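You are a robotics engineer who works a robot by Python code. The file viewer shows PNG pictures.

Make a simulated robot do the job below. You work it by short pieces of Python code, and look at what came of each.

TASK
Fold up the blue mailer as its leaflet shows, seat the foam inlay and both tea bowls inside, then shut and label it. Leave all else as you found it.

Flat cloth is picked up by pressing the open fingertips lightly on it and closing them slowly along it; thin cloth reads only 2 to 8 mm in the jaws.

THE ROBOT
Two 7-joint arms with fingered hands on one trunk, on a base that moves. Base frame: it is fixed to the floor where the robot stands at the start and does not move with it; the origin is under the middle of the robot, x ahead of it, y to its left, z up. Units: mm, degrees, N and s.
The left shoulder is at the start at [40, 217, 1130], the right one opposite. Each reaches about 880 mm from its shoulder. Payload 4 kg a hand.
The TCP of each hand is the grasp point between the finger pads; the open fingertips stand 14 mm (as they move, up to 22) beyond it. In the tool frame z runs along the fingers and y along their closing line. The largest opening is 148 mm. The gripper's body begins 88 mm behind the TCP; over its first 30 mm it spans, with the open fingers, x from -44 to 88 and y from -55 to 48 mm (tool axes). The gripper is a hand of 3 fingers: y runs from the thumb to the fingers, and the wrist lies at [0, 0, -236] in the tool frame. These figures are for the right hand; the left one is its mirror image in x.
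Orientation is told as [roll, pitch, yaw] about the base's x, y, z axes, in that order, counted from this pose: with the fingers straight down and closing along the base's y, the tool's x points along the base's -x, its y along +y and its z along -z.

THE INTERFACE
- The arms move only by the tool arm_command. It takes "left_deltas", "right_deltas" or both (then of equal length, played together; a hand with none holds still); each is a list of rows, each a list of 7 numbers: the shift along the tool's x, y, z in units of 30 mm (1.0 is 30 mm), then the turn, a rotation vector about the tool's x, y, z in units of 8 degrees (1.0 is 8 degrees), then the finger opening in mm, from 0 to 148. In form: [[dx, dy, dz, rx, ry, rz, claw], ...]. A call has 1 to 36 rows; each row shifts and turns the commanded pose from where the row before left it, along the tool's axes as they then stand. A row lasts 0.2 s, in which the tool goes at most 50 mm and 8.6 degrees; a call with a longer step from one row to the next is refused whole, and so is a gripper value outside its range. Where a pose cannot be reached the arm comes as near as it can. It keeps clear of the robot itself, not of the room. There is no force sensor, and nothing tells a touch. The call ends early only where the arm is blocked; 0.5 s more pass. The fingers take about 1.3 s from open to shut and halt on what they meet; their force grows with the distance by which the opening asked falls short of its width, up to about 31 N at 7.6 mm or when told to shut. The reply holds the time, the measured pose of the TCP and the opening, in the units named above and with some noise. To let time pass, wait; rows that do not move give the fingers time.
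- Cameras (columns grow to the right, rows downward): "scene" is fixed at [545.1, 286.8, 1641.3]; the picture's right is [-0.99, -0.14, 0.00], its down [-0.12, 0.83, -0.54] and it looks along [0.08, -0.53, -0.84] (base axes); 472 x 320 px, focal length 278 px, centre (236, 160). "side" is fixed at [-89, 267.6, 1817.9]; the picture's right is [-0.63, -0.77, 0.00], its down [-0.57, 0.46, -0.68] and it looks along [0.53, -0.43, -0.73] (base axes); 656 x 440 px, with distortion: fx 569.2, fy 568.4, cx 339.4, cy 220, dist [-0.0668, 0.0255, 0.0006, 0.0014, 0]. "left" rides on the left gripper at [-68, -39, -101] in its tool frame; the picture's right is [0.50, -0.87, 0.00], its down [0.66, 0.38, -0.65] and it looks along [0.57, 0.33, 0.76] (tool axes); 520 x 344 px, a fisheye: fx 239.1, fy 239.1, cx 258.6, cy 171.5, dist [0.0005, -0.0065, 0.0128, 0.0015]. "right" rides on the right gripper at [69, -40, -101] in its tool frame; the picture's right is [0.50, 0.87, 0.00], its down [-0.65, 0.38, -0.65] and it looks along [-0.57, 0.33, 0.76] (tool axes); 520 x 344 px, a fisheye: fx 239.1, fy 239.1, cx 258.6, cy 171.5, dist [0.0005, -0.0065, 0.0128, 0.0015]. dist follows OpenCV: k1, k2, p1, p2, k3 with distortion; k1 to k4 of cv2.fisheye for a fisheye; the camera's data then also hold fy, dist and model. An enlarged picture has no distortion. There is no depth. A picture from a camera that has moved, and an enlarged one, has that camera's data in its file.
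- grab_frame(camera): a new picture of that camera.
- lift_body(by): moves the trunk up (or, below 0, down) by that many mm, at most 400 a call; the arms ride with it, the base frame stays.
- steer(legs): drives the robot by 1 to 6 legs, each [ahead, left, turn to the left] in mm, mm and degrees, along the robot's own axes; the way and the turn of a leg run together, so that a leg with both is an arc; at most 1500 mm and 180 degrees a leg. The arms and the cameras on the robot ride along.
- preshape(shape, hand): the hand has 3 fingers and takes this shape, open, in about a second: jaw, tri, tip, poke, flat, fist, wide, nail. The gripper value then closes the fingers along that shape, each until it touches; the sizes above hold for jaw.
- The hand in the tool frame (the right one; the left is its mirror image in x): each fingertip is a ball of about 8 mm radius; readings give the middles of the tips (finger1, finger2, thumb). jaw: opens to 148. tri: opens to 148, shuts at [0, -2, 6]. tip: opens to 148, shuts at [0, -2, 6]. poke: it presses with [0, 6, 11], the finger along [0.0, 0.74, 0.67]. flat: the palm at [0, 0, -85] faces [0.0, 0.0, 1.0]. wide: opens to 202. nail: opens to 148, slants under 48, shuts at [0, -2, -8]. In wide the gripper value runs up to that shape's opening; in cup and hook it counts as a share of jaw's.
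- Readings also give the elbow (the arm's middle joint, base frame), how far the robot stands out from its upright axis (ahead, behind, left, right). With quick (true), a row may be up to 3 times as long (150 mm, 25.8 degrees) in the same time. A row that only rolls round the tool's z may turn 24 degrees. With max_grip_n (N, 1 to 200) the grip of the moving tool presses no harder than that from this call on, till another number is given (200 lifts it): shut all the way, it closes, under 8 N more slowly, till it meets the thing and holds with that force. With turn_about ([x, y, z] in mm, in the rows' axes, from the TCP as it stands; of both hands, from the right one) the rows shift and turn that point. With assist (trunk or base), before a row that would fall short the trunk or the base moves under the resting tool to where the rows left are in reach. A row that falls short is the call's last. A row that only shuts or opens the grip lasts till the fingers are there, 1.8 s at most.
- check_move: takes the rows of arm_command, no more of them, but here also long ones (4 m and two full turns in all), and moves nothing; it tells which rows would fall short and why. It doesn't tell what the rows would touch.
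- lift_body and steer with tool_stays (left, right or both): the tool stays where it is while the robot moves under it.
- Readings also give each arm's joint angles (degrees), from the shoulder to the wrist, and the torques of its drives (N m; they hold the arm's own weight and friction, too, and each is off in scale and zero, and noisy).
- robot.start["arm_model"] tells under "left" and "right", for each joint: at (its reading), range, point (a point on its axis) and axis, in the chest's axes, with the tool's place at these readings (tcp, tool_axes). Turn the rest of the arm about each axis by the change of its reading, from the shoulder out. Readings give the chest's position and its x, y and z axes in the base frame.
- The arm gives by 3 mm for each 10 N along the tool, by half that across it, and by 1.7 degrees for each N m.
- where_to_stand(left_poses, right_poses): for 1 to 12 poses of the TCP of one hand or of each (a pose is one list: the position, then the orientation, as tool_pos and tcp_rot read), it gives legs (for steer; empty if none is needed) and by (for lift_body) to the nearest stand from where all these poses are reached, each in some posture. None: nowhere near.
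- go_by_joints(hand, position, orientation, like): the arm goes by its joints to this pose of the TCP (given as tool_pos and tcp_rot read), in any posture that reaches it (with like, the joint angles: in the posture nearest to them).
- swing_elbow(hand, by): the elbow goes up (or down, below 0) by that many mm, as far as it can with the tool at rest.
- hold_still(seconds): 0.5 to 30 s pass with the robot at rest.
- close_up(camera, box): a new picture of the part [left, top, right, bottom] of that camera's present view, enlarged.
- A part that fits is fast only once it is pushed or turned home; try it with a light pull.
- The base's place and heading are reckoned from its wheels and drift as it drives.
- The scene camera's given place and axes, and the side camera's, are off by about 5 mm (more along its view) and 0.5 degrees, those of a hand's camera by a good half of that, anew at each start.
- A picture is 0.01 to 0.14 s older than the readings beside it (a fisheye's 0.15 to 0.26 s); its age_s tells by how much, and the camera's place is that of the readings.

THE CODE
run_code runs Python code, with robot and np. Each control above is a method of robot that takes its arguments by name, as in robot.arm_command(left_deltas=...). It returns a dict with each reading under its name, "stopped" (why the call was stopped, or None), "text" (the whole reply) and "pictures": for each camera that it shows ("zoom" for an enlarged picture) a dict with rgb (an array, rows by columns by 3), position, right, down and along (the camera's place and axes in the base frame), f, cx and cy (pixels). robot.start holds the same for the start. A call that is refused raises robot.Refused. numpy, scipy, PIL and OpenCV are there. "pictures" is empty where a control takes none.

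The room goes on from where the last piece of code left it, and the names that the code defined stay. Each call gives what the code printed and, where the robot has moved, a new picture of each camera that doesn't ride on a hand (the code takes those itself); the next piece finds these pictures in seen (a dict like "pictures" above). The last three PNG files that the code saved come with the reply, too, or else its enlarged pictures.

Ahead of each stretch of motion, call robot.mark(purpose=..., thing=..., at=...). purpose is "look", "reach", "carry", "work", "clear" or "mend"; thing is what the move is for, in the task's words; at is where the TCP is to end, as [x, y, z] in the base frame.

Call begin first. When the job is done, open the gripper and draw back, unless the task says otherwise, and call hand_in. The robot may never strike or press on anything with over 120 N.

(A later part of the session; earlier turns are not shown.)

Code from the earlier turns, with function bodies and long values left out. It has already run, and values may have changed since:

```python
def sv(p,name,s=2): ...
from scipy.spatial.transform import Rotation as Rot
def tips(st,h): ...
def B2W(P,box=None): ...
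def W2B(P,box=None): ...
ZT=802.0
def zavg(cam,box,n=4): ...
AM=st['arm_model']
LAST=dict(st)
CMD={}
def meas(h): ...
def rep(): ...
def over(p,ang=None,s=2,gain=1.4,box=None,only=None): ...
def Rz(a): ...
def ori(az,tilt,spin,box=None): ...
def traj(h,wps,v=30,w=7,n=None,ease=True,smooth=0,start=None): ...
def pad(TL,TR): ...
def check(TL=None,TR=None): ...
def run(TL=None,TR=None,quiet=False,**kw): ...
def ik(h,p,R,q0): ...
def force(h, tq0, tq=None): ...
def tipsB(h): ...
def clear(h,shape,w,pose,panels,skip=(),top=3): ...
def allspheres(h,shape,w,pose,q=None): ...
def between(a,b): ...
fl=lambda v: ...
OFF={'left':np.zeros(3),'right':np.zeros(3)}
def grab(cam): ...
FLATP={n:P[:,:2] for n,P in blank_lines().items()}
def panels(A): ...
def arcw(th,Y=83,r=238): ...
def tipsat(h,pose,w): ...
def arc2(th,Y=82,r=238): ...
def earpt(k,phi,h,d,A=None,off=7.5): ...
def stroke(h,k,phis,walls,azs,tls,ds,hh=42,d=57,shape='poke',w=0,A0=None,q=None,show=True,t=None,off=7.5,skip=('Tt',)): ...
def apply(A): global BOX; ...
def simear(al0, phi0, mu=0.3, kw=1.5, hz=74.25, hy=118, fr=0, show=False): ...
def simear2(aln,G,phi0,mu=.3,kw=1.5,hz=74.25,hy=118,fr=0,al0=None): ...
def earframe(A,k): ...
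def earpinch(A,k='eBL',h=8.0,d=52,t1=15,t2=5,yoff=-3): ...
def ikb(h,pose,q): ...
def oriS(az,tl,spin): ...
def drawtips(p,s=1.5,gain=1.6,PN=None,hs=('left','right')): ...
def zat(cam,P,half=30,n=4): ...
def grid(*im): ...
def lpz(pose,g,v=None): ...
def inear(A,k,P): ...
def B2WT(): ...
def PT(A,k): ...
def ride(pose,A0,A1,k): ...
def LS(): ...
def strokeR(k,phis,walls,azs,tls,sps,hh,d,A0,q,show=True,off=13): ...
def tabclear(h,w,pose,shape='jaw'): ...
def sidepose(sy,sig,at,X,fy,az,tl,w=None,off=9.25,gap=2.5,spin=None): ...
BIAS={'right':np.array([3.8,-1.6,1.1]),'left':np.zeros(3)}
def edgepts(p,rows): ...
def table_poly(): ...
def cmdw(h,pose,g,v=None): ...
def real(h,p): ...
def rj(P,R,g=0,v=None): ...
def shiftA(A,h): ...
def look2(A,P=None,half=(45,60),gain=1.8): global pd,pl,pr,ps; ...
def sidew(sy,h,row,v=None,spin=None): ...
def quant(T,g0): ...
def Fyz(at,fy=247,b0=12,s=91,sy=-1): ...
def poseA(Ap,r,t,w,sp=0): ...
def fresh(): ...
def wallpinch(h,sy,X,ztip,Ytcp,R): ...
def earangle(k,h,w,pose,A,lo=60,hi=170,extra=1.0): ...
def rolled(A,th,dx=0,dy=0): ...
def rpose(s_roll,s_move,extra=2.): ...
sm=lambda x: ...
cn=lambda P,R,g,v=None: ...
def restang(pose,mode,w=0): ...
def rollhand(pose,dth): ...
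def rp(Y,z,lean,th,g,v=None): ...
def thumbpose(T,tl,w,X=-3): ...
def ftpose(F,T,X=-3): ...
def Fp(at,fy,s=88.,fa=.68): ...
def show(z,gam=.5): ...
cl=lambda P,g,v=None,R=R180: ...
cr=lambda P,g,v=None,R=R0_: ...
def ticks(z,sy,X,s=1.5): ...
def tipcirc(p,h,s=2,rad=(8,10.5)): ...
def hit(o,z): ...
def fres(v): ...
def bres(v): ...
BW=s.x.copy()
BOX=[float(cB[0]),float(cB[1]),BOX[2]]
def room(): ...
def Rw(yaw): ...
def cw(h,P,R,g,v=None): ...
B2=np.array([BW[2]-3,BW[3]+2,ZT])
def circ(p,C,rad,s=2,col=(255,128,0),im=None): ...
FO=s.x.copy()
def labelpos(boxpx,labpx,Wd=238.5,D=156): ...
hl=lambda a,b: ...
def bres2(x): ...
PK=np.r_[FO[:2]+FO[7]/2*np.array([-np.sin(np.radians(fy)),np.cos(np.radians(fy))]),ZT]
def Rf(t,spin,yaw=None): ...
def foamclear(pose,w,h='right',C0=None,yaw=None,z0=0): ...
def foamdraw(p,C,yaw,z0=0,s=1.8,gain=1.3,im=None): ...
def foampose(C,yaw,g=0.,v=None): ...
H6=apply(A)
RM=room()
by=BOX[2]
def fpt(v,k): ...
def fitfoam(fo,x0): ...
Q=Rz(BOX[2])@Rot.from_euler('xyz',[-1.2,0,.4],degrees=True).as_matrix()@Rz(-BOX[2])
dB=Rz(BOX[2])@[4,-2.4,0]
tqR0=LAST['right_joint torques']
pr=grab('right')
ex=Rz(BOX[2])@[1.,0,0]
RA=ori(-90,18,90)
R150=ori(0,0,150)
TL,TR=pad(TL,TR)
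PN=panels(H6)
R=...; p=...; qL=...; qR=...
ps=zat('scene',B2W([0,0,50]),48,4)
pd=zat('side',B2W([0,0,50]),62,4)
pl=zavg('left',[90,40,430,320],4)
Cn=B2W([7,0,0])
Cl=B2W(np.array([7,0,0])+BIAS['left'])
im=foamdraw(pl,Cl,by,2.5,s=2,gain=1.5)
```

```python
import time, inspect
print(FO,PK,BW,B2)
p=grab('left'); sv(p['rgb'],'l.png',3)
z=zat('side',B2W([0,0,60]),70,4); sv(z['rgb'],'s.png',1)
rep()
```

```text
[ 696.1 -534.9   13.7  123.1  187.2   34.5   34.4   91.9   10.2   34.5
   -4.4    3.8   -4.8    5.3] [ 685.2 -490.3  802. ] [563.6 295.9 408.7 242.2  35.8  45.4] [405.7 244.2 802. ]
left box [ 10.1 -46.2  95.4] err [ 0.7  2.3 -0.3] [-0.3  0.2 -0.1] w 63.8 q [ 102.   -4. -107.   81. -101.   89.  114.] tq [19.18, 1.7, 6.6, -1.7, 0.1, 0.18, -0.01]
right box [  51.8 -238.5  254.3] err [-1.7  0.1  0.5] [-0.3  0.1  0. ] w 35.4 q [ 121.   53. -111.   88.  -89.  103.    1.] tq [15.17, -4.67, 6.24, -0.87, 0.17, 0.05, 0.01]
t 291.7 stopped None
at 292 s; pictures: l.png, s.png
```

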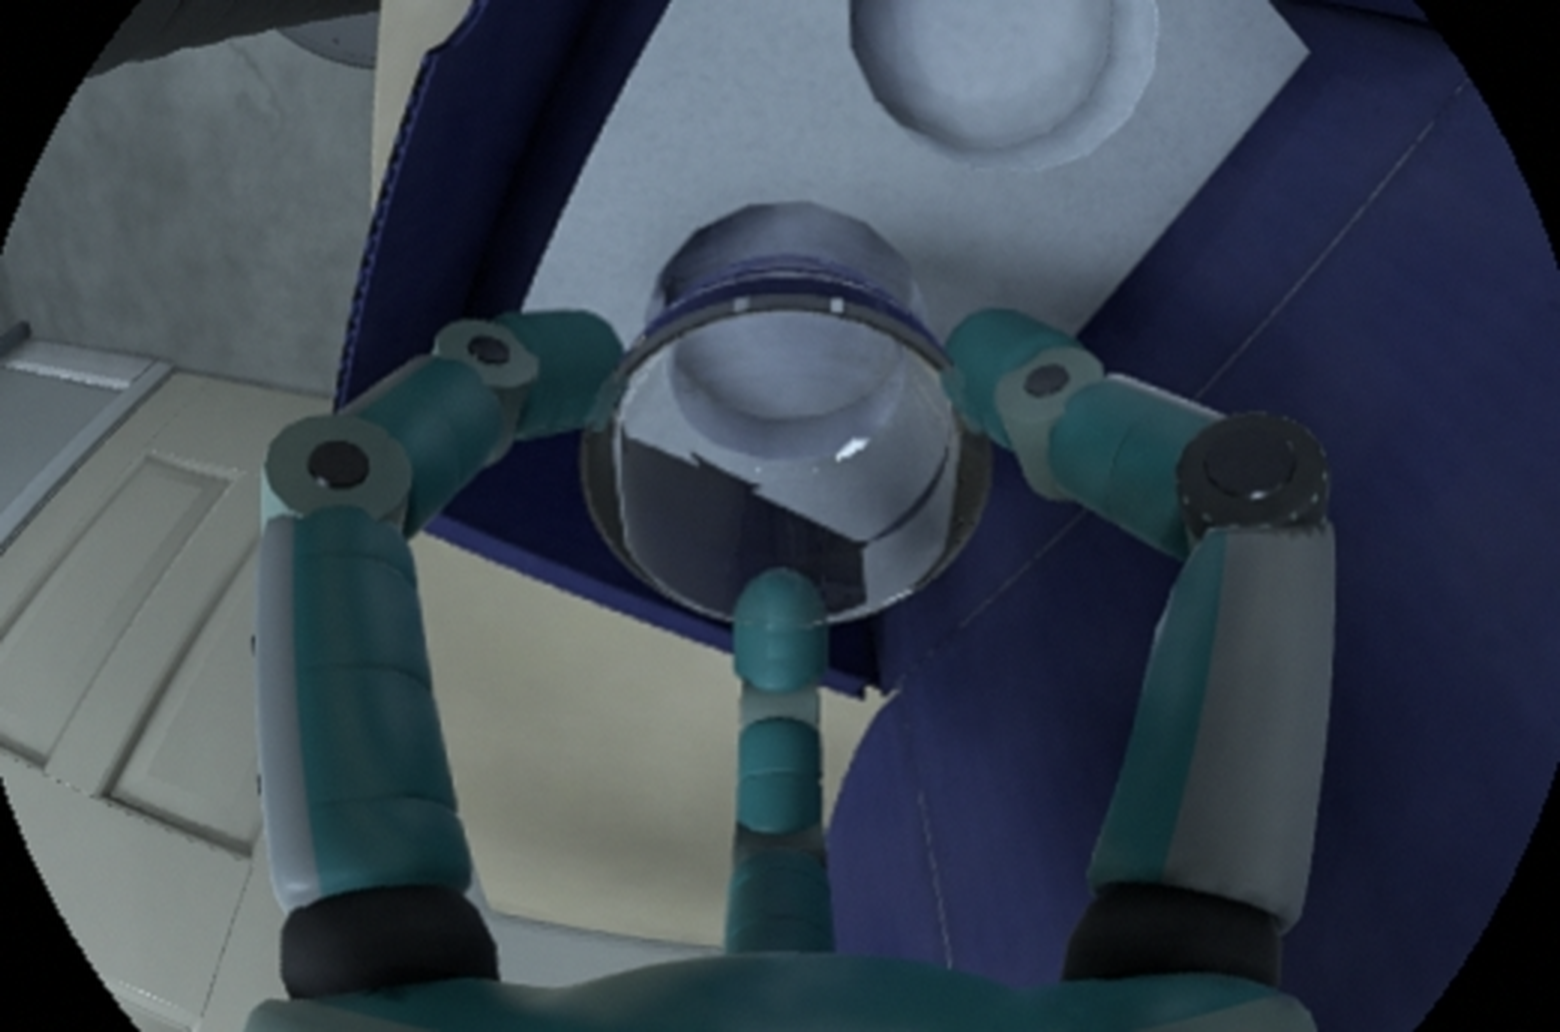

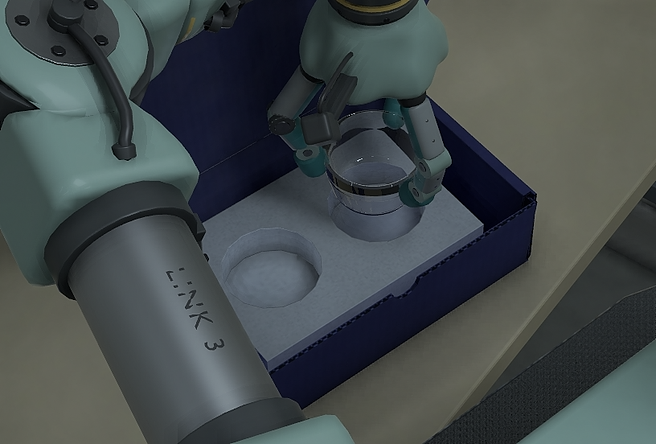

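```python
T=tipsB('left'); print(T)
A_=2*(T[1:,:2]-T[0,:2]); b_=(T[1:,:2]**2).sum(1)-(T[0,:2]**2).sum(); c=np.linalg.solve(A_,b_); print('centre',c,np.linalg.norm(T[0,:2]-c))
p=grab('left')
im=circ(p,B2W([10,-48,37]),34.5,3); im=circ(p,B2W([10,44,37]),34.5,3,im=im); im=circ(p,B2W([c[0],c[1],95.4+3]),36,3,(0,255,0),im)
im.save('l.png')
```

```text
[[-28.4 -46.8  90. ]
 [ 29.1 -79.6  90.6]
 [ 30.2 -11.8  89.8]]
centre [ 10.5 -45.4] 38.93975186018924
at 292 s; pictures: l.png
```

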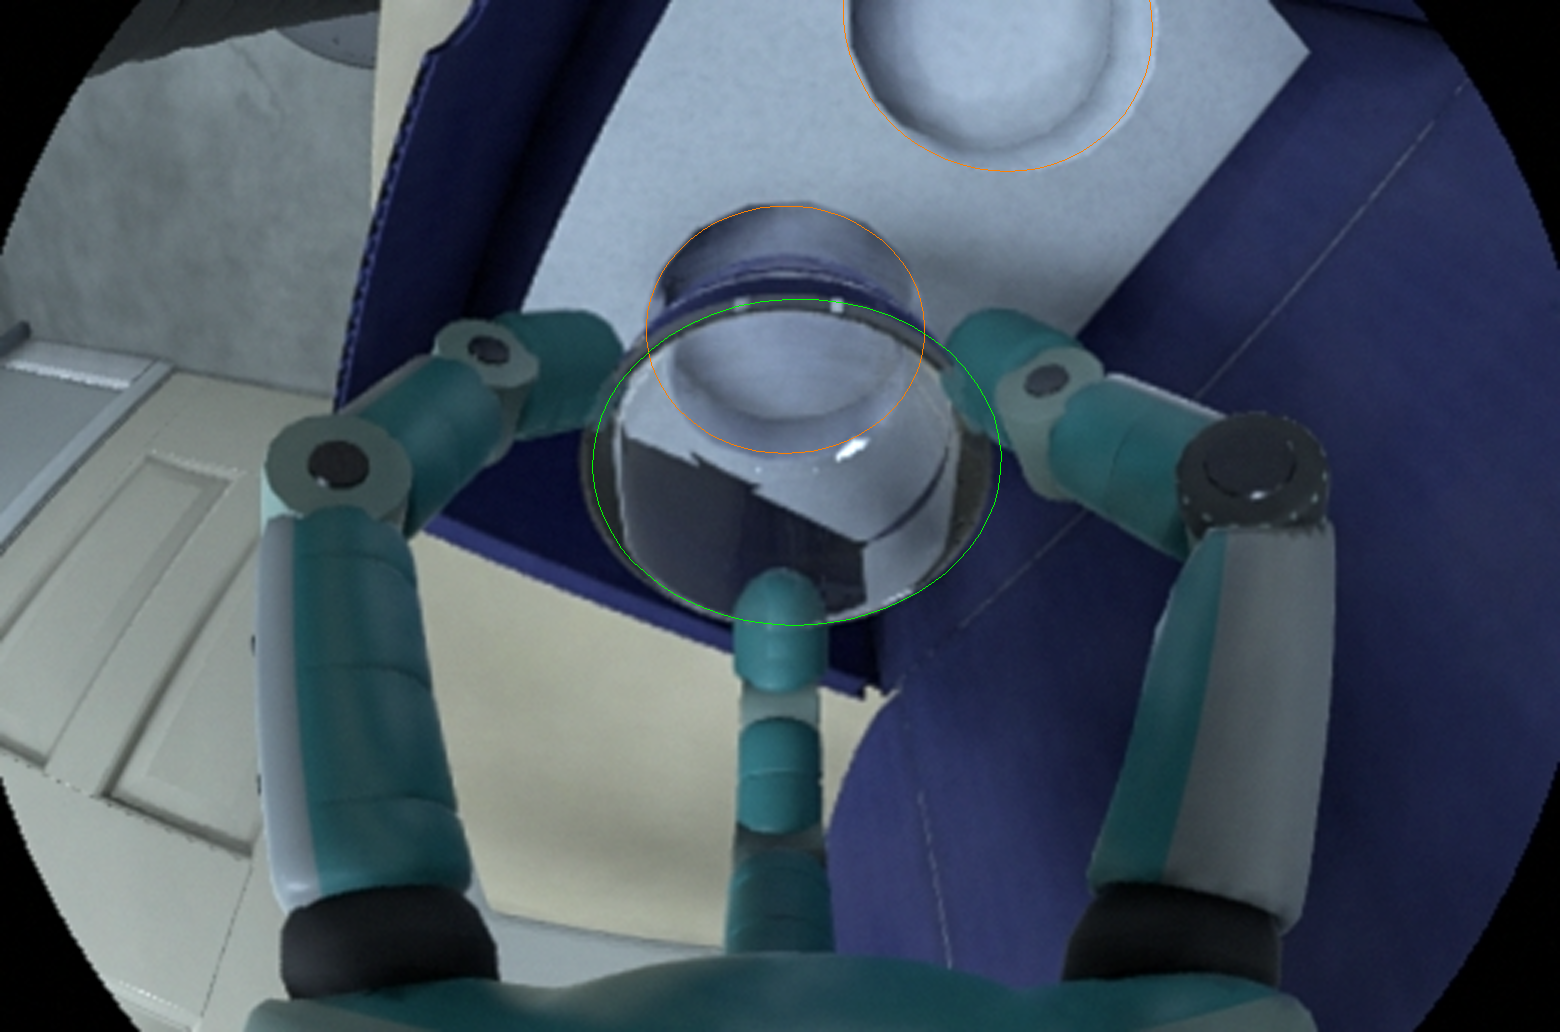

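```python
P0,R0l=CMD['left']; tq0=list(LAST['left_joint torques'])
P1=P0+[1.0,-1.3,-14]; P2=P0+[1.0,-1.3,-41.2]
TL=traj('left',[(P1,R0l,0,14),(P2,R0l,0,8)])
robot.mark(purpose='carry',thing='tea bowl',at=fl(P2))
r=run(TL); print(force('left',tq0))
p=grab('left'); sv(p['rgb'],'l.png',2)
z=zat('side',B2W([0,-20,50]),50,4); sv(show(z,.6),'s.png',1.5)
```

```text
left box [ 11.2 -48.6  55.8] err [0.7 1.2 1.3] [-0.2  0.1 -0. ] w 63.8 q [  98.   -5. -109.   79. -104.   86.  116.] tq [18.87, 0.31, 6.4, -1.8, 0.06, 0.15, -0.07]
right box [  51.7 -238.7  254.2] err [-1.8 -0.1  0.4] [-0.3  0.2 -0.1] w 35.4 q [ 121.   53. -111.   88.  -89.  103.    1.] tq [15.0, -4.24, 6.68, -1.2, 0.18, 0.06, 0.0]
t 293.4 stopped None
[-0.1  0.2  1. ]
at 293 s; pictures: scene, side, l.png, s.png
```

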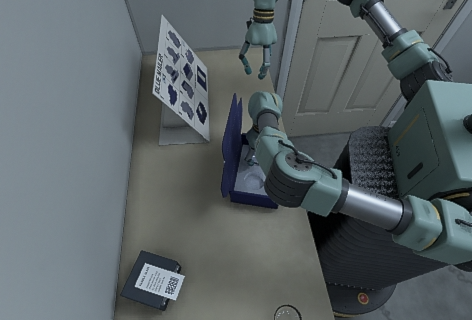

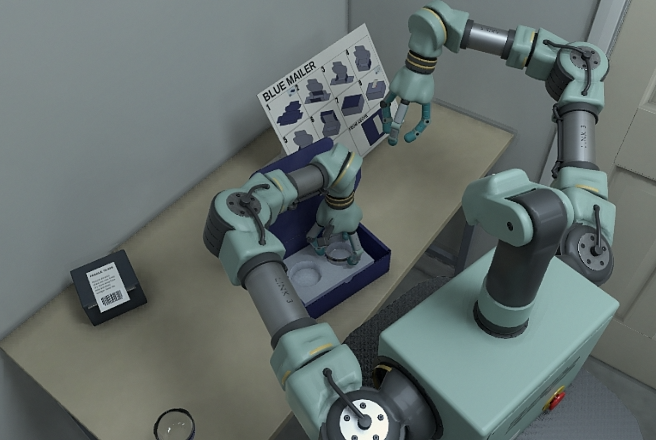

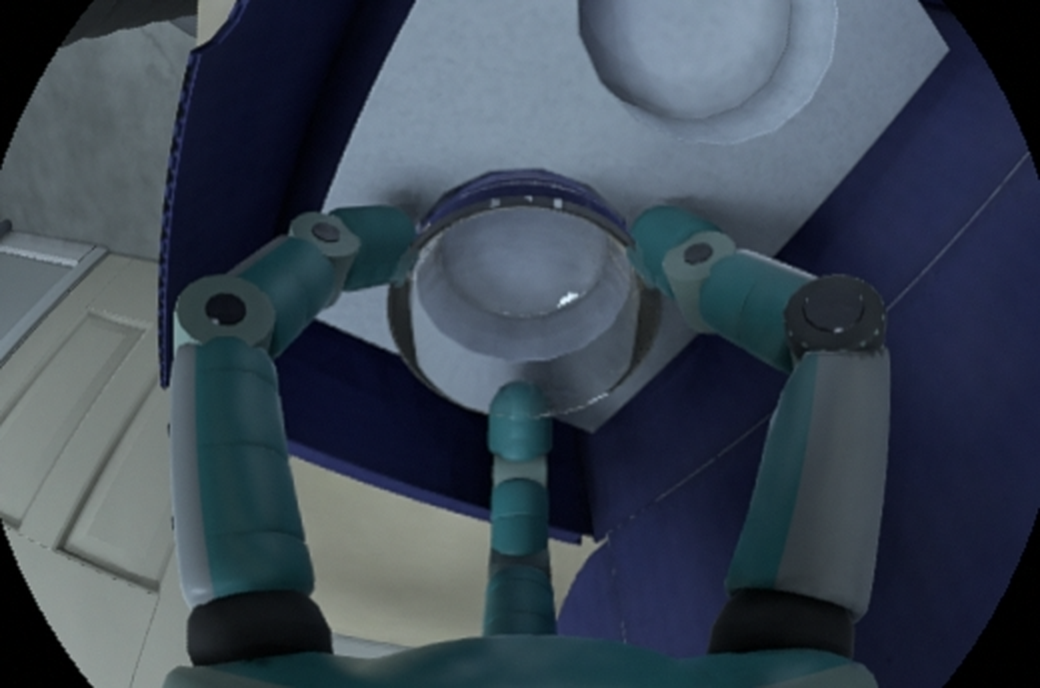

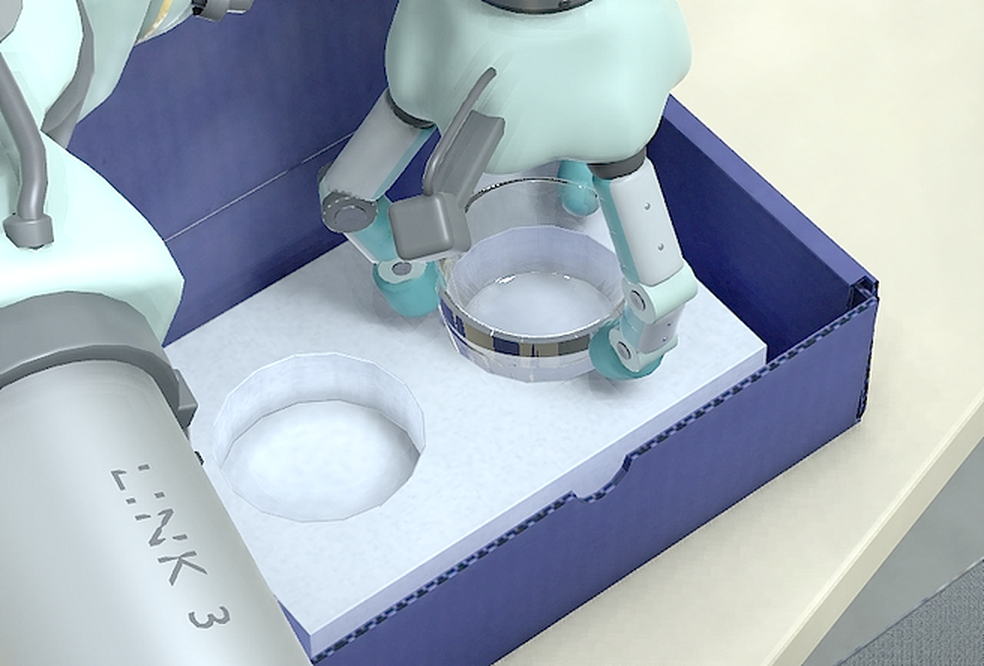

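```python
z1=zat('side',np.array([408.7,242.2,ZT+25]),30,4); z2=zat('scene',np.array([408.7,242.2,ZT+25]),25,4)
im1=circ(z1,[408.7,242.2,ZT+44],36,1); im2=circ(z2,[408.7,242.2,ZT+44],36,1)
a=np.array(im1); b=np.array(im2); H=max(a.shape[0],b.shape[0]); 
sv(np.hstack([np.pad(a,((0,H-a.shape[0]),(0,0),(0,0))),np.pad(b,((0,H-b.shape[0]),(0,0),(0,0)))]),'a.png',1.4)
P0,R0l=CMD['left']
Bq=np.array([411.7,241.2,ZT])
wp=[(P0+[0,0,-2.3],R0l,0,3),(None,None,80),(P0+[0,0,50],R0l,80,20),(P0+[-10,30,90],R0l,80,35),cw('left',Bq+[20,-150,150],Rw(150),100,45),cw('left',Bq+[0,0,110],Rw(150),100,40),cw('left',Bq+[0,0,95],Rw(150),100,25)]
TL=traj('left',wp[2:],smooth=1,start=(P0,R0l,80)); print(len(TL)); print(check(TL))
for w in (64,80): print(clear('left','jaw',w,(real('left',P0),R0l),panels(H6)))
```

```text
18
every row is in reach
left fingertips at the last pose, as now bent (base frame): [[373.0, 240.0, 890.0], [431.0, 208.0, 891.0], [431.0, 276.0, 891.0]]
[(10.4, 'Am', 'aR'), (10.4, 'Am', 'bR'), (14.0, 'Am', 'eBR')]
[(5.7, 'Am', 'aR'), (5.7, 'Am', 'bR'), (9.1, 'Am', 'eBR')]
at 293 s; pictures: scene, side, a.png
```

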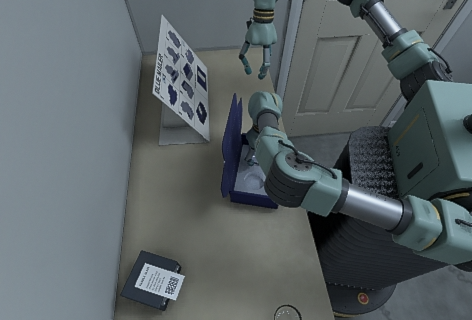

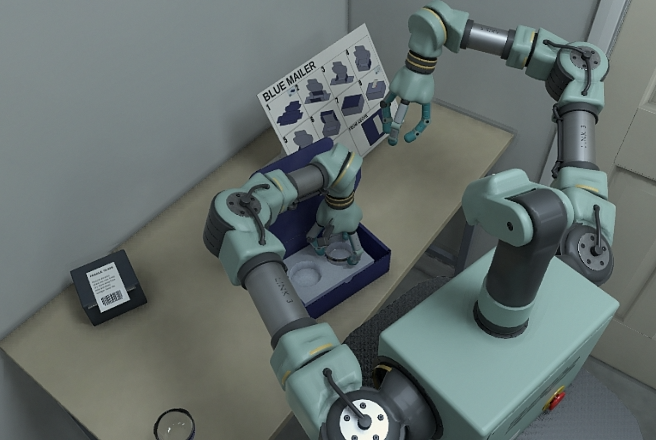

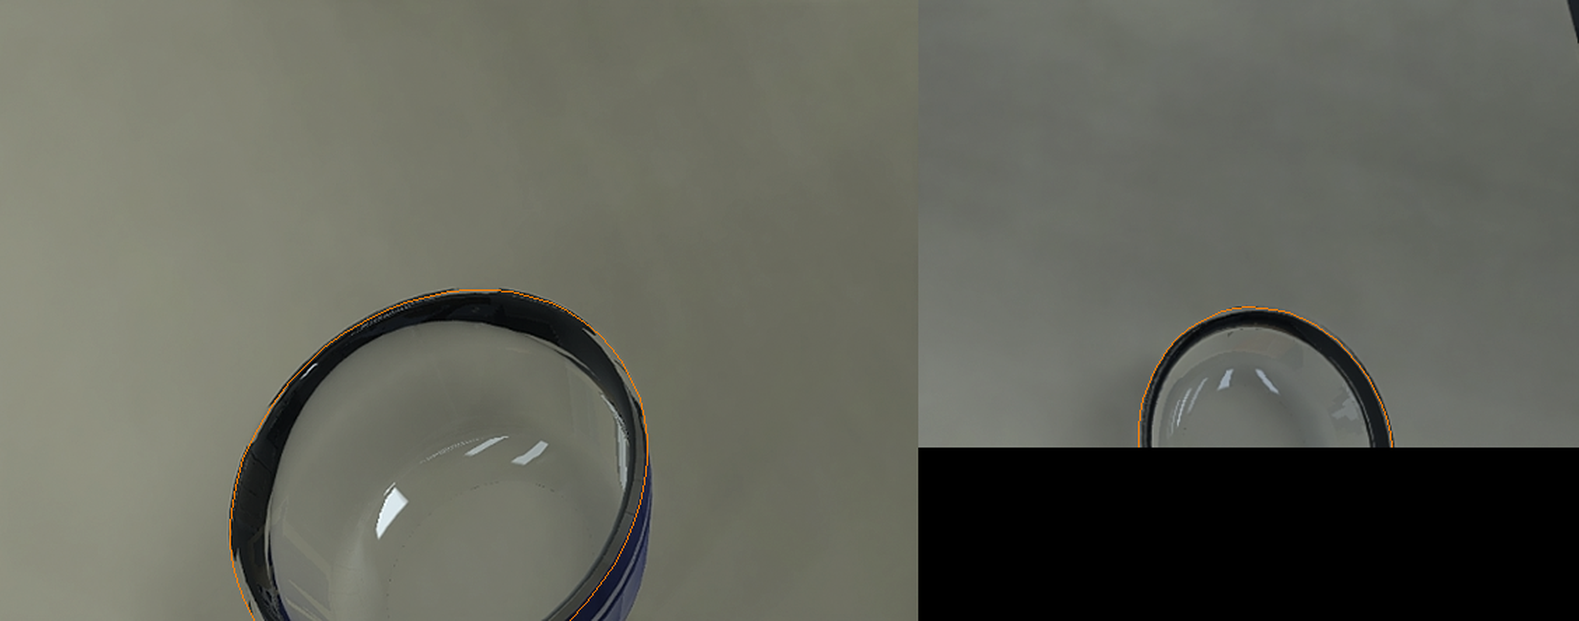

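```python
P0,R0l=CMD['left']
robot.mark(purpose='carry',thing='tea bowl',at=fl(P0+[0,0,-2.2]))
r=run([(P0+[0,0,-1.2],R0l,0),(P0+[0,0,-2.2],R0l,0)]); print(force('left',tq0))
P0,R0l=CMD['left']
robot.mark(purpose='clear',thing='tea bowl',at=fl(P0+[0,0,50]))
T1=[(P0,R0l,78)]+traj('left',[(P0+[0,0,40],R0l,78,16)],start=(P0,R0l,78),ease=False)
r=run(T1,quiet=True)
wp=[(P0+[-12,30,92],R0l,80,35),cw('left',Bq+[20,-150,150],Rw(150),100,45),cw('left',Bq+[0,0,112],Rw(150),100,40),cw('left',Bq+[0,0,95],Rw(150),100,25)]
TL=quant(traj('left',wp,smooth=1),78)
robot.mark(purpose='reach',thing='second tea bowl',at=fl(Bq+[0,0,95]))
r=run(TL)
p=grab('left'); circ(p,Bq+[0,0,43.5],36,3).save('l.png')
z=zat('side',B2W([0,-20,50]),50,4); sv(show(z,.6),'s.png',1.5)
```

```text
left box [ 12.2 -48.9  52.2] err [ 1.7  0.9 -0.1] [-0.2  0.1 -0. ] w 63.8 q [  98.   -5. -109.   79. -104.   86.  116.] tq [18.65, 0.37, 6.46, -1.22, -0.02, 0.12, 0.06]
right box [  51.8 -238.7  254.2] err [-1.7 -0.1  0.4] [-0.3  0.2 -0.1] w 35.4 q [ 121.   53. -111.   88.  -89.  103.    1.] tq [15.5, -4.76, 6.32, -1.21, 0.24, 0.05, -0.03]
t 294.1 stopped None
[-0.3  0.3  1.4]
left box [-121.7  432.    93.7] err [ 0.9  1.  -1. ] [-0.  -0.2 -0.2] w 99.0 q [ 121.   76. -126.  129. -118.   97.   80.] tq [8.62, -7.06, 6.55, -0.32, 0.0, 0.11, 0.01]
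right box [  51.9 -238.2  252.8] err [-1.6  0.4 -1. ] [-0.4  0.1  0. ] w 35.4 q [ 121.   53. -111.   87.  -89.  103.    1.] tq [15.31, -4.57, 6.82, -0.79, 0.21, 0.07, 0.02]
t 300.7 stopped None
at 301 s; pictures: scene, side, l.png, s.png
```

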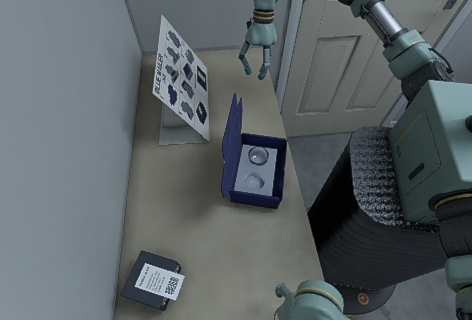

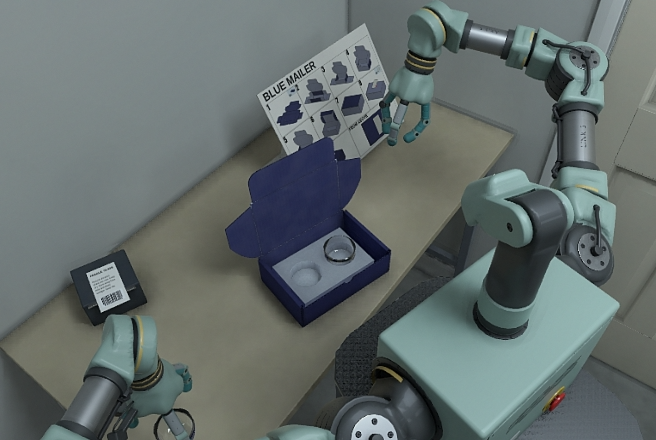

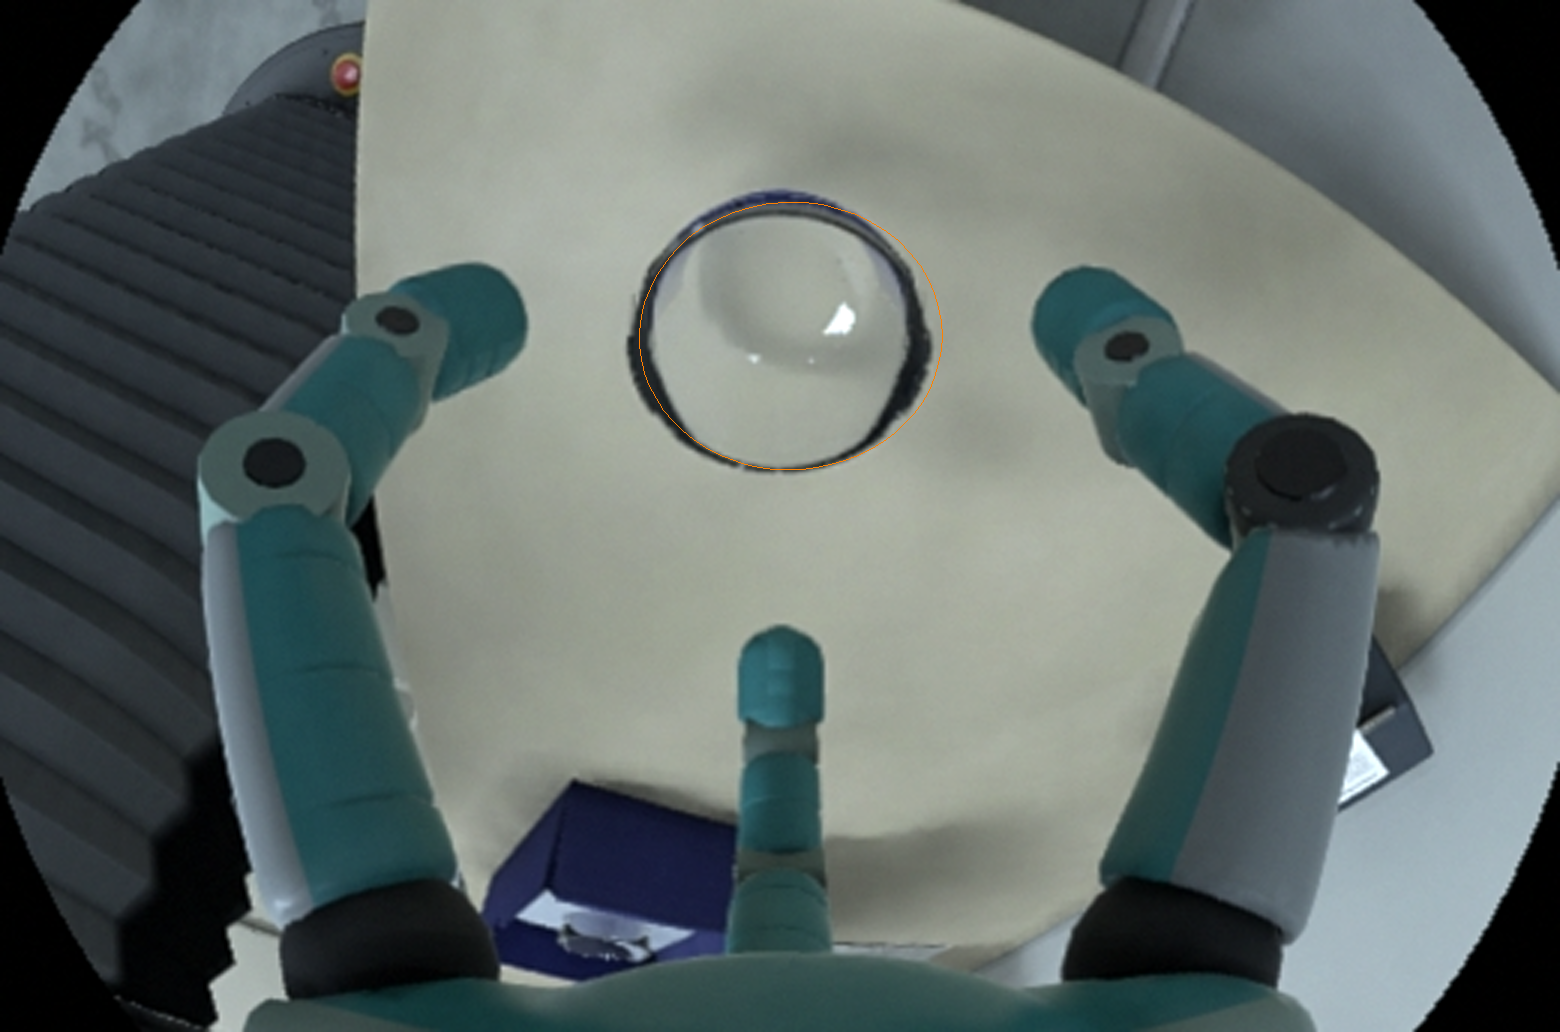

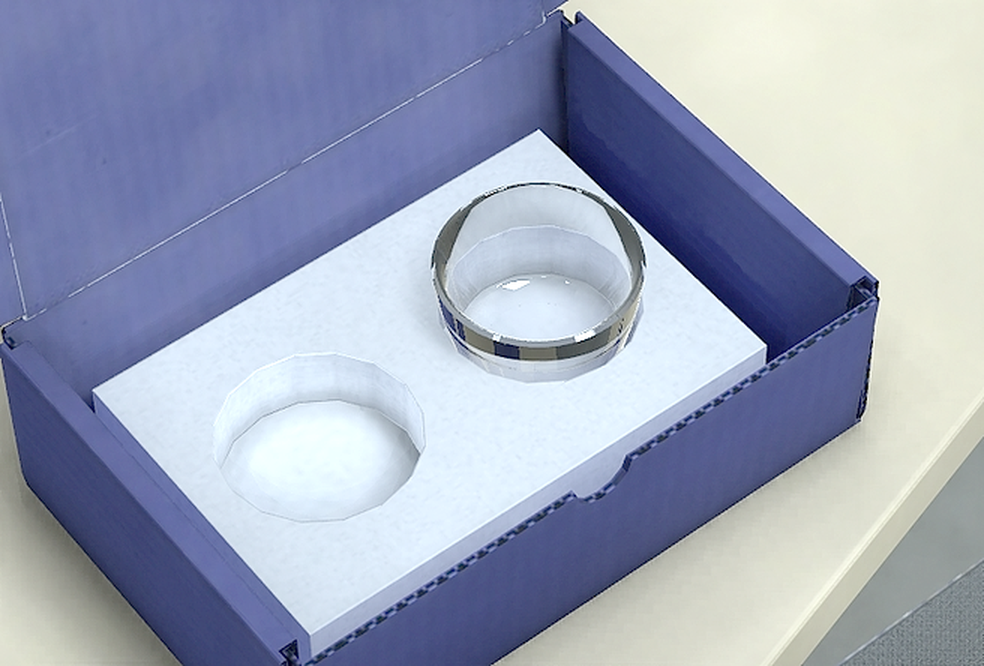

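```python
Bq2=Bq+[-1.2,-1.7,0]
TL=traj('left',[cw('left',Bq2+[0,0,70],Rw(150),100,16),cw('left',Bq2+[0,0,43],Rw(150),100,12)])
robot.mark(purpose='reach',thing='second tea bowl',at=fl(Bq2+[0,0,43]))
r=run(TL,quiet=True)
r=run([(CMD['left'][0],CMD['left'][1],0)],max_grip_n=10)
print(tips(LAST,'left')-[0,0,ZT], meas('left')[0])
p=grab('left'); sv(p['rgb'],'l.png',2)
```

```text
left box [-123.   430.3   42.4] err [ 0.7  1.  -0.3] [-0.  -0.2 -0.2] w 62.5 q [ 109.   76. -124.  128. -123.   90.   85.] tq [9.62, -4.4, 6.34, 0.15, 0.09, 0.21, -0.01]
right box [  51.9 -238.1  252.8] err [-1.6  0.5 -1. ] [-0.4  0.1  0. ] w 35.4 q [ 121.   53. -111.   87.  -89.  103.    1.] tq [15.26, -4.26, 6.63, -1.2, 0.19, 0.06, -0.04]
t 304.4 stopped None
[[372.6 239.6  35.9]
 [431.3 204.9  36.8]
 [430.3 273.1  36.5]] [410.7 240.  844.4]
at 304 s; pictures: scene, side, l.png
```

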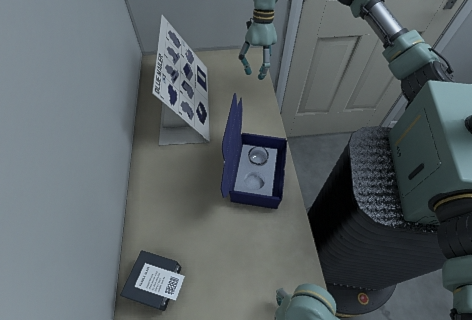

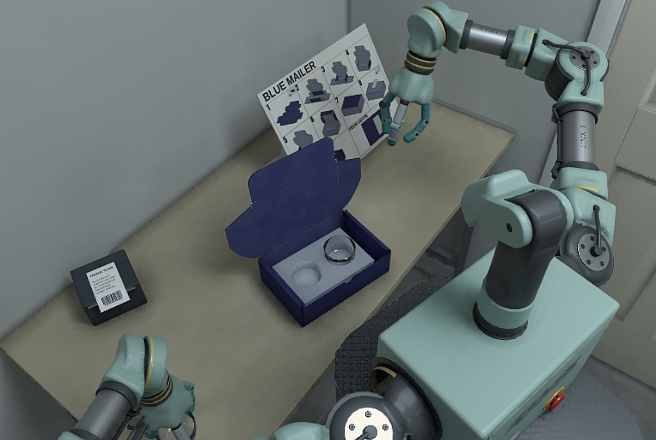

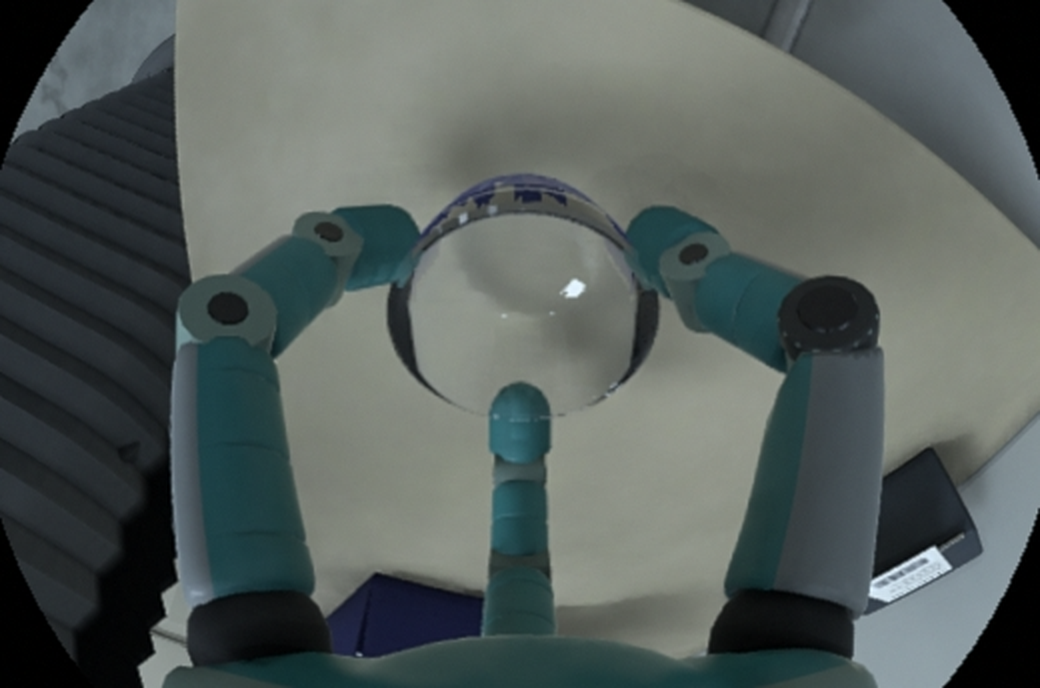

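```python
Pc=B2W([11.5,43.6,0])-np.array([0.9,1.2,0])
for w in (63,78): print(clear('left','jaw',w,(real('left',Pc+[0,0,53]),R0l),panels(H6)))
P0,Rq=CMD['left']
wp=[(P0+[0,0,30],Rq,0,14),(P0+[20,-50,95],Rq,0,32),(Pc+[-18,90,146],R0l,0,42),(Pc+[0,0,138],R0l,0,30),(Pc+[0,0,95],R0l,0,18)]
TL=traj('left',wp,smooth=1); print(len(TL),check(TL))
print(min(clear('left','jaw',63,(real('left',t[0]),t[1]),panels(H6))[0] for t in TL))
print([W2B(t[0]).round(0) for t in TL[-12:]])
```

```text
[(12.5, 'Tm', 'aL'), (12.5, 'Tm', 'bL'), (16.2, 'Tm', 'eBL')]
[(8.3, 'Tm', 'aL'), (8.3, 'Tm', 'bL'), (11.6, 'Tm', 'eBL')]
19 every row is in reach
left fingertips at the last pose, as now bent (base frame): [[500.0, -149.0, 891.0], [557.0, -185.0, 891.0], [558.0, -116.0, 891.0]]
(26.5, 'Tt', 'aL')
[array([-72., 299., 140.]), array([-58., 261., 142.]), array([-44., 224., 143.]), array([-29., 186., 144.]), array([-16., 149., 145.]), array([ -6., 117., 144.]), array([  1.,  88., 142.]), array([  6.,  62., 139.]), array([ 10.,  46., 129.]), array([ 11.,  42., 114.]), array([ 11.,  42., 101.]), array([11., 42., 95.])]
at 304 s; pictures: scene, side
```

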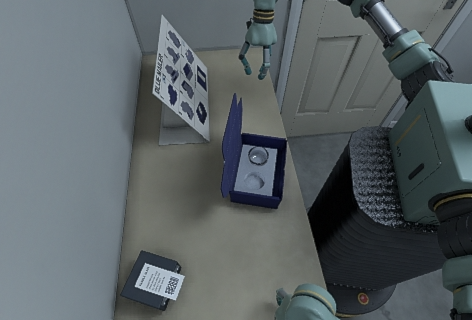

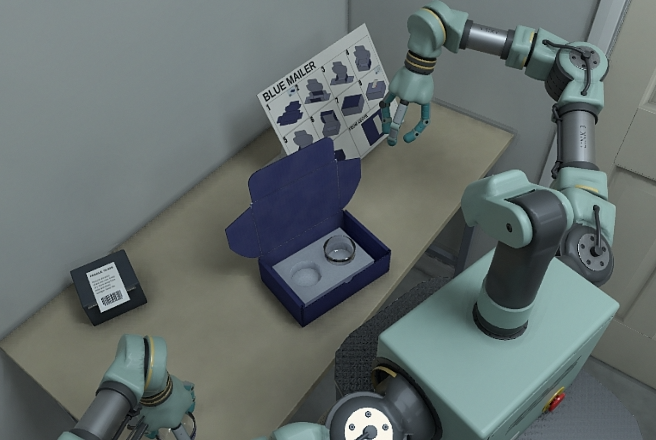

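```python
robot.mark(purpose='carry',thing='second tea bowl',at=fl(Pc+[0,0,53]))
r=run(TL)
T=tipsB('left'); A_=2*(T[1:,:2]-T[0,:2]); b_=(T[1:,:2]**2).sum(1)-(T[0,:2]**2).sum(); c=np.linalg.solve(A_,b_); print('centre',c)
p=grab('left')
im=circ(p,B2W([10.5,44,37]),34.5,3); im=circ(p,B2W([c[0],c[1],W2B(meas('left')[0])[2]+2]),36,3,(0,255,0),im)
im.save('l.png')
```

```text
left box [11.1 44.5 94.2] err [ 0.5  2.1 -0.8] [ 0.1  0.  -0. ] w 62.5 q [ 100.   10. -104.   94. -108.   92.  114.] tq [19.72, 0.64, 7.23, -1.21, 0.18, 0.26, -0.08]
right box [  51.4 -238.2  252.7] err [-2.1  0.4 -1.1] [-0.2  0.2 -0.1] w 35.4 q [ 121.   53. -111.   88.  -89.  103.    1.] tq [15.38, -4.37, 6.13, -1.24, 0.17, 0.03, -0.02]
t 309.5 stopped None
centre [12.5 43.3]
at 309 s; pictures: scene, side, l.png
```

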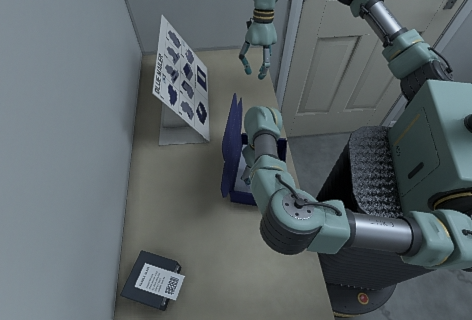

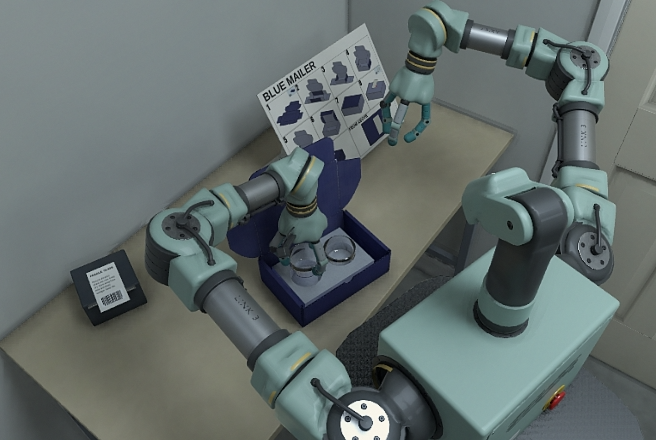

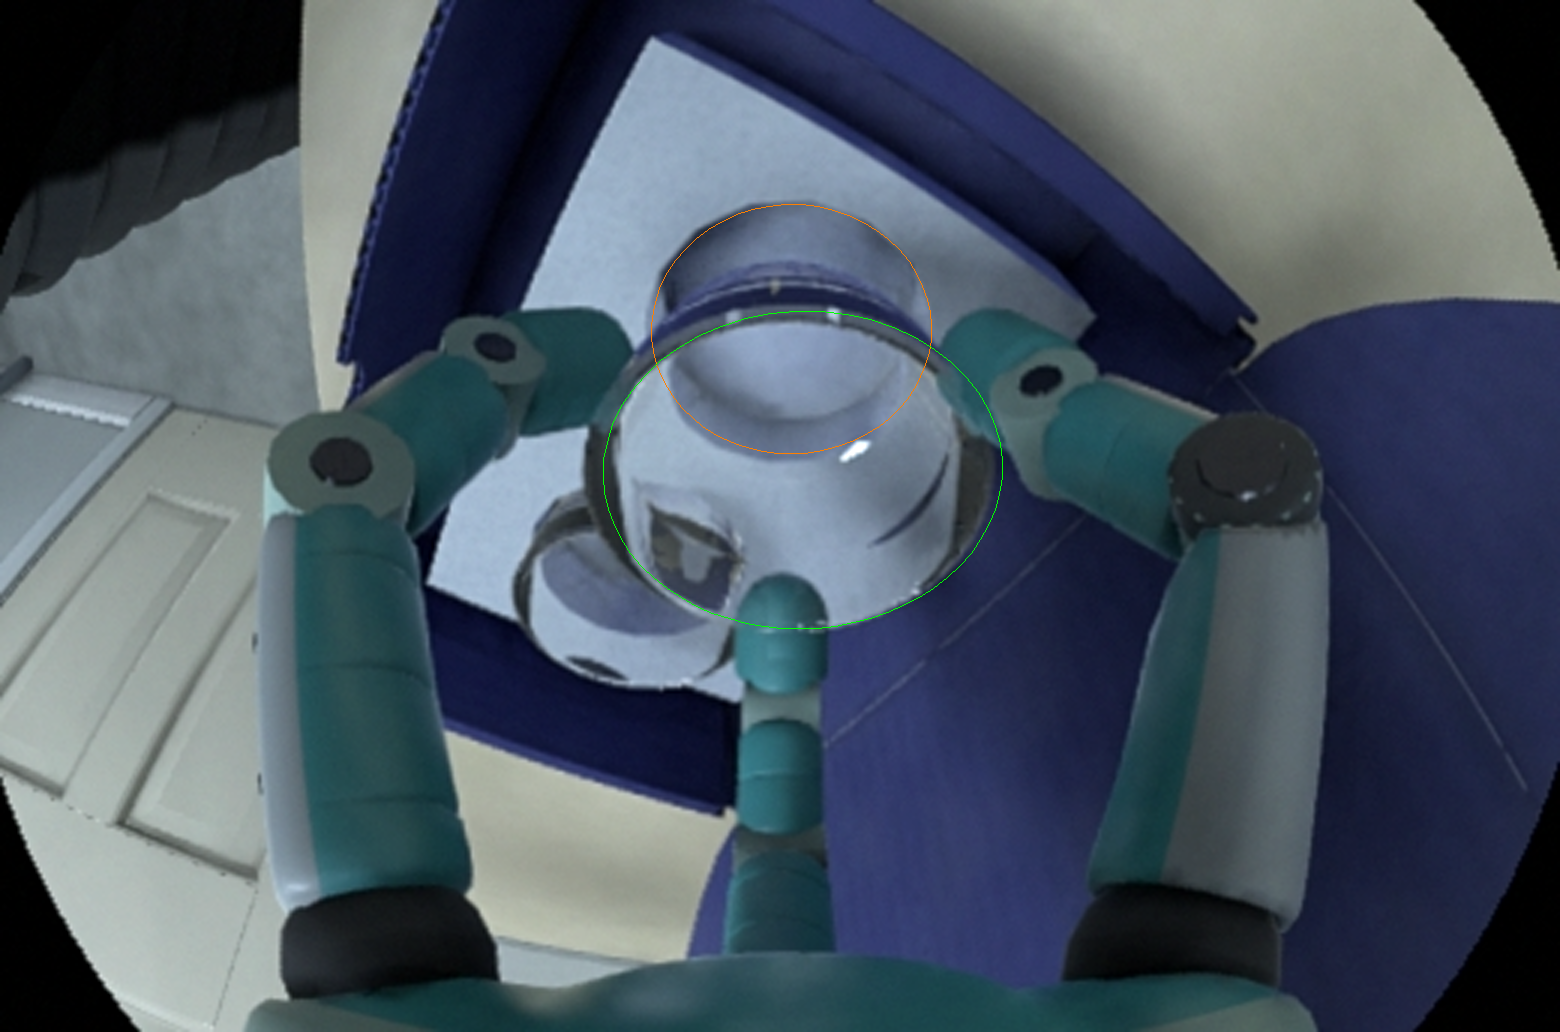

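```python
P0,R0l=CMD['left']; tq0=list(LAST['left_joint torques'])
P2=P0+[0,-0.3,-42.3]
TL=traj('left',[(P0+[0,-0.3,-16],R0l,0,14),(P2,R0l,0,7)])
robot.mark(purpose='carry',thing='second tea bowl',at=fl(P2))
r=run(TL); print(force('left',tq0))
p=grab('left'); sv(p['rgb'],'l.png',2)
z=zat('side',B2W([0,0,50]),55,4); sv(show(z,.6),'s.png',1.5)
```

```text
left box [11.4 41.2 51. ] err [ 0.7 -0.9 -1.7] [ 0.1  0.  -0. ] w 62.5 q [  96.    9. -106.   93. -111.   89.  115.] tq [18.75, -0.27, 6.69, -1.22, 0.05, 0.17, 0.0]
right box [  51.3 -238.2  252.8] err [-2.2  0.4 -1. ] [-0.2  0.2 -0.1] w 35.4 q [ 121.   53. -111.   88.  -89.  103.    1.] tq [15.14, -4.21, 6.4, -1.04, 0.19, 0.1, -0.04]
t 311.2 stopped None
[-0.5  0.3  2.4]
at 311 s; pictures: scene, side, l.png, s.png
```

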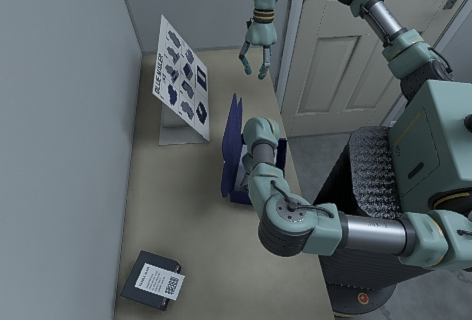

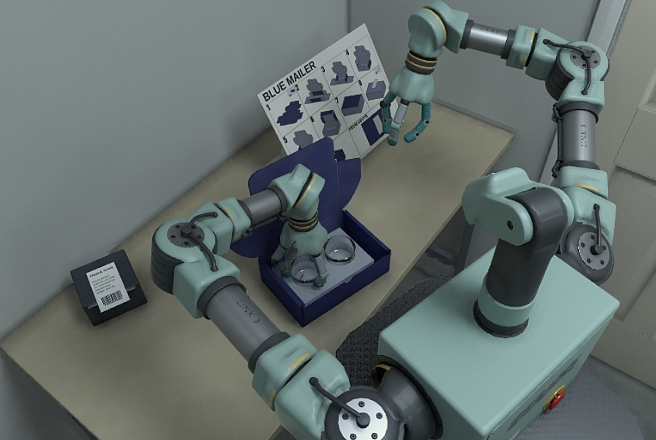

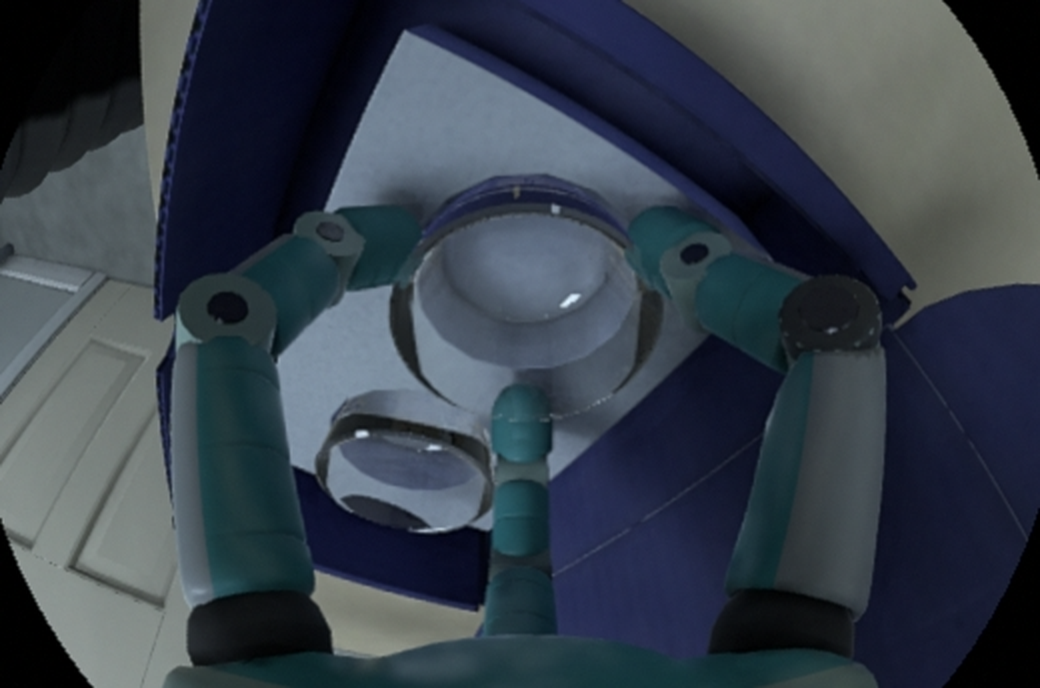

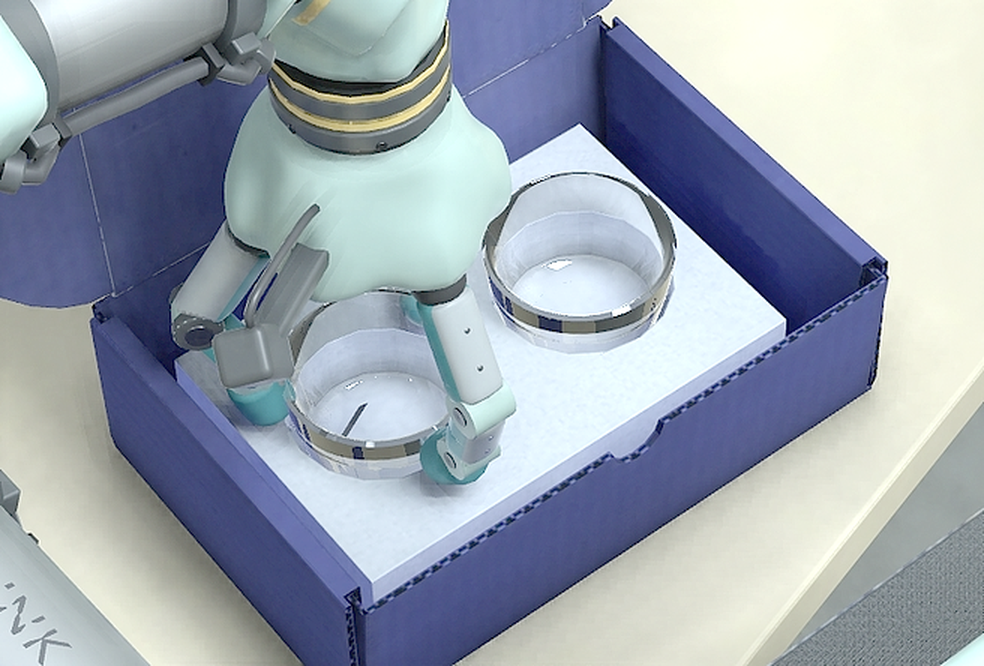

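```python
for k in ['lid','dL','dR','tuck','back','front']: print(k,FLATP[k].round(1).tolist())
print(AM['left']['range'],AM['right']['range'])
z=zavg('side',[250,15,410,165],6); sv(show(z,.8),'a.png',2)
import os; print([f for f in os.listdir('.') if f.endswith('.png')])
```

```text
lid [[149.5, 106.5], [298.0, 106.5], [298.0, -106.5], [149.5, -106.5]]
dL [[152.5, 106.5], [154.0, 118.0], [160.0, 130.0], [170.0, 142.0], [190.0, 157.0], [214.0, 170.5], [269.0, 170.5], [291.0, 106.5]]
dR [[152.5, -106.5], [154.0, -118.0], [160.0, -130.0], [170.0, -142.0], [190.0, -157.0], [214.0, -170.5], [269.0, -170.5], [291.0, -106.5]]
tuck [[298.0, 103.0], [348.0, 103.0], [360.0, 96.0], [365.0, 83.0], [365.0, -83.0], [360.0, -96.0], [348.0, -103.0], [298.0, -103.0]]
back [[76.5, 114.5], [149.0, 114.5], [149.0, -114.5], [76.5, -114.5]]
front [[-76.5, 114.5], [-149.0, 114.5], [-149.0, -114.5], [-76.5, -114.5]]
[[-66.0, 170.0], [-23.0, 147.0], [-147.0, 147.0], [2.0, 144.0], [-164.0, 164.0], [-164.0, 164.0], [-172.0, 172.0]] [[-66.0, 170.0], [-23.0, 147.0], [-147.0, 147.0], [2.0, 144.0], [-164.0, 164.0], [-164.0, 164.0], [-172.0, 172.0]]
['r.png', 'a.png', 'c.png', 's.png', 'z0.png', 'z1.png', 'd.png', 'l.png', 'z2.png', 'b.png']
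at 311 s; pictures: a.png
```

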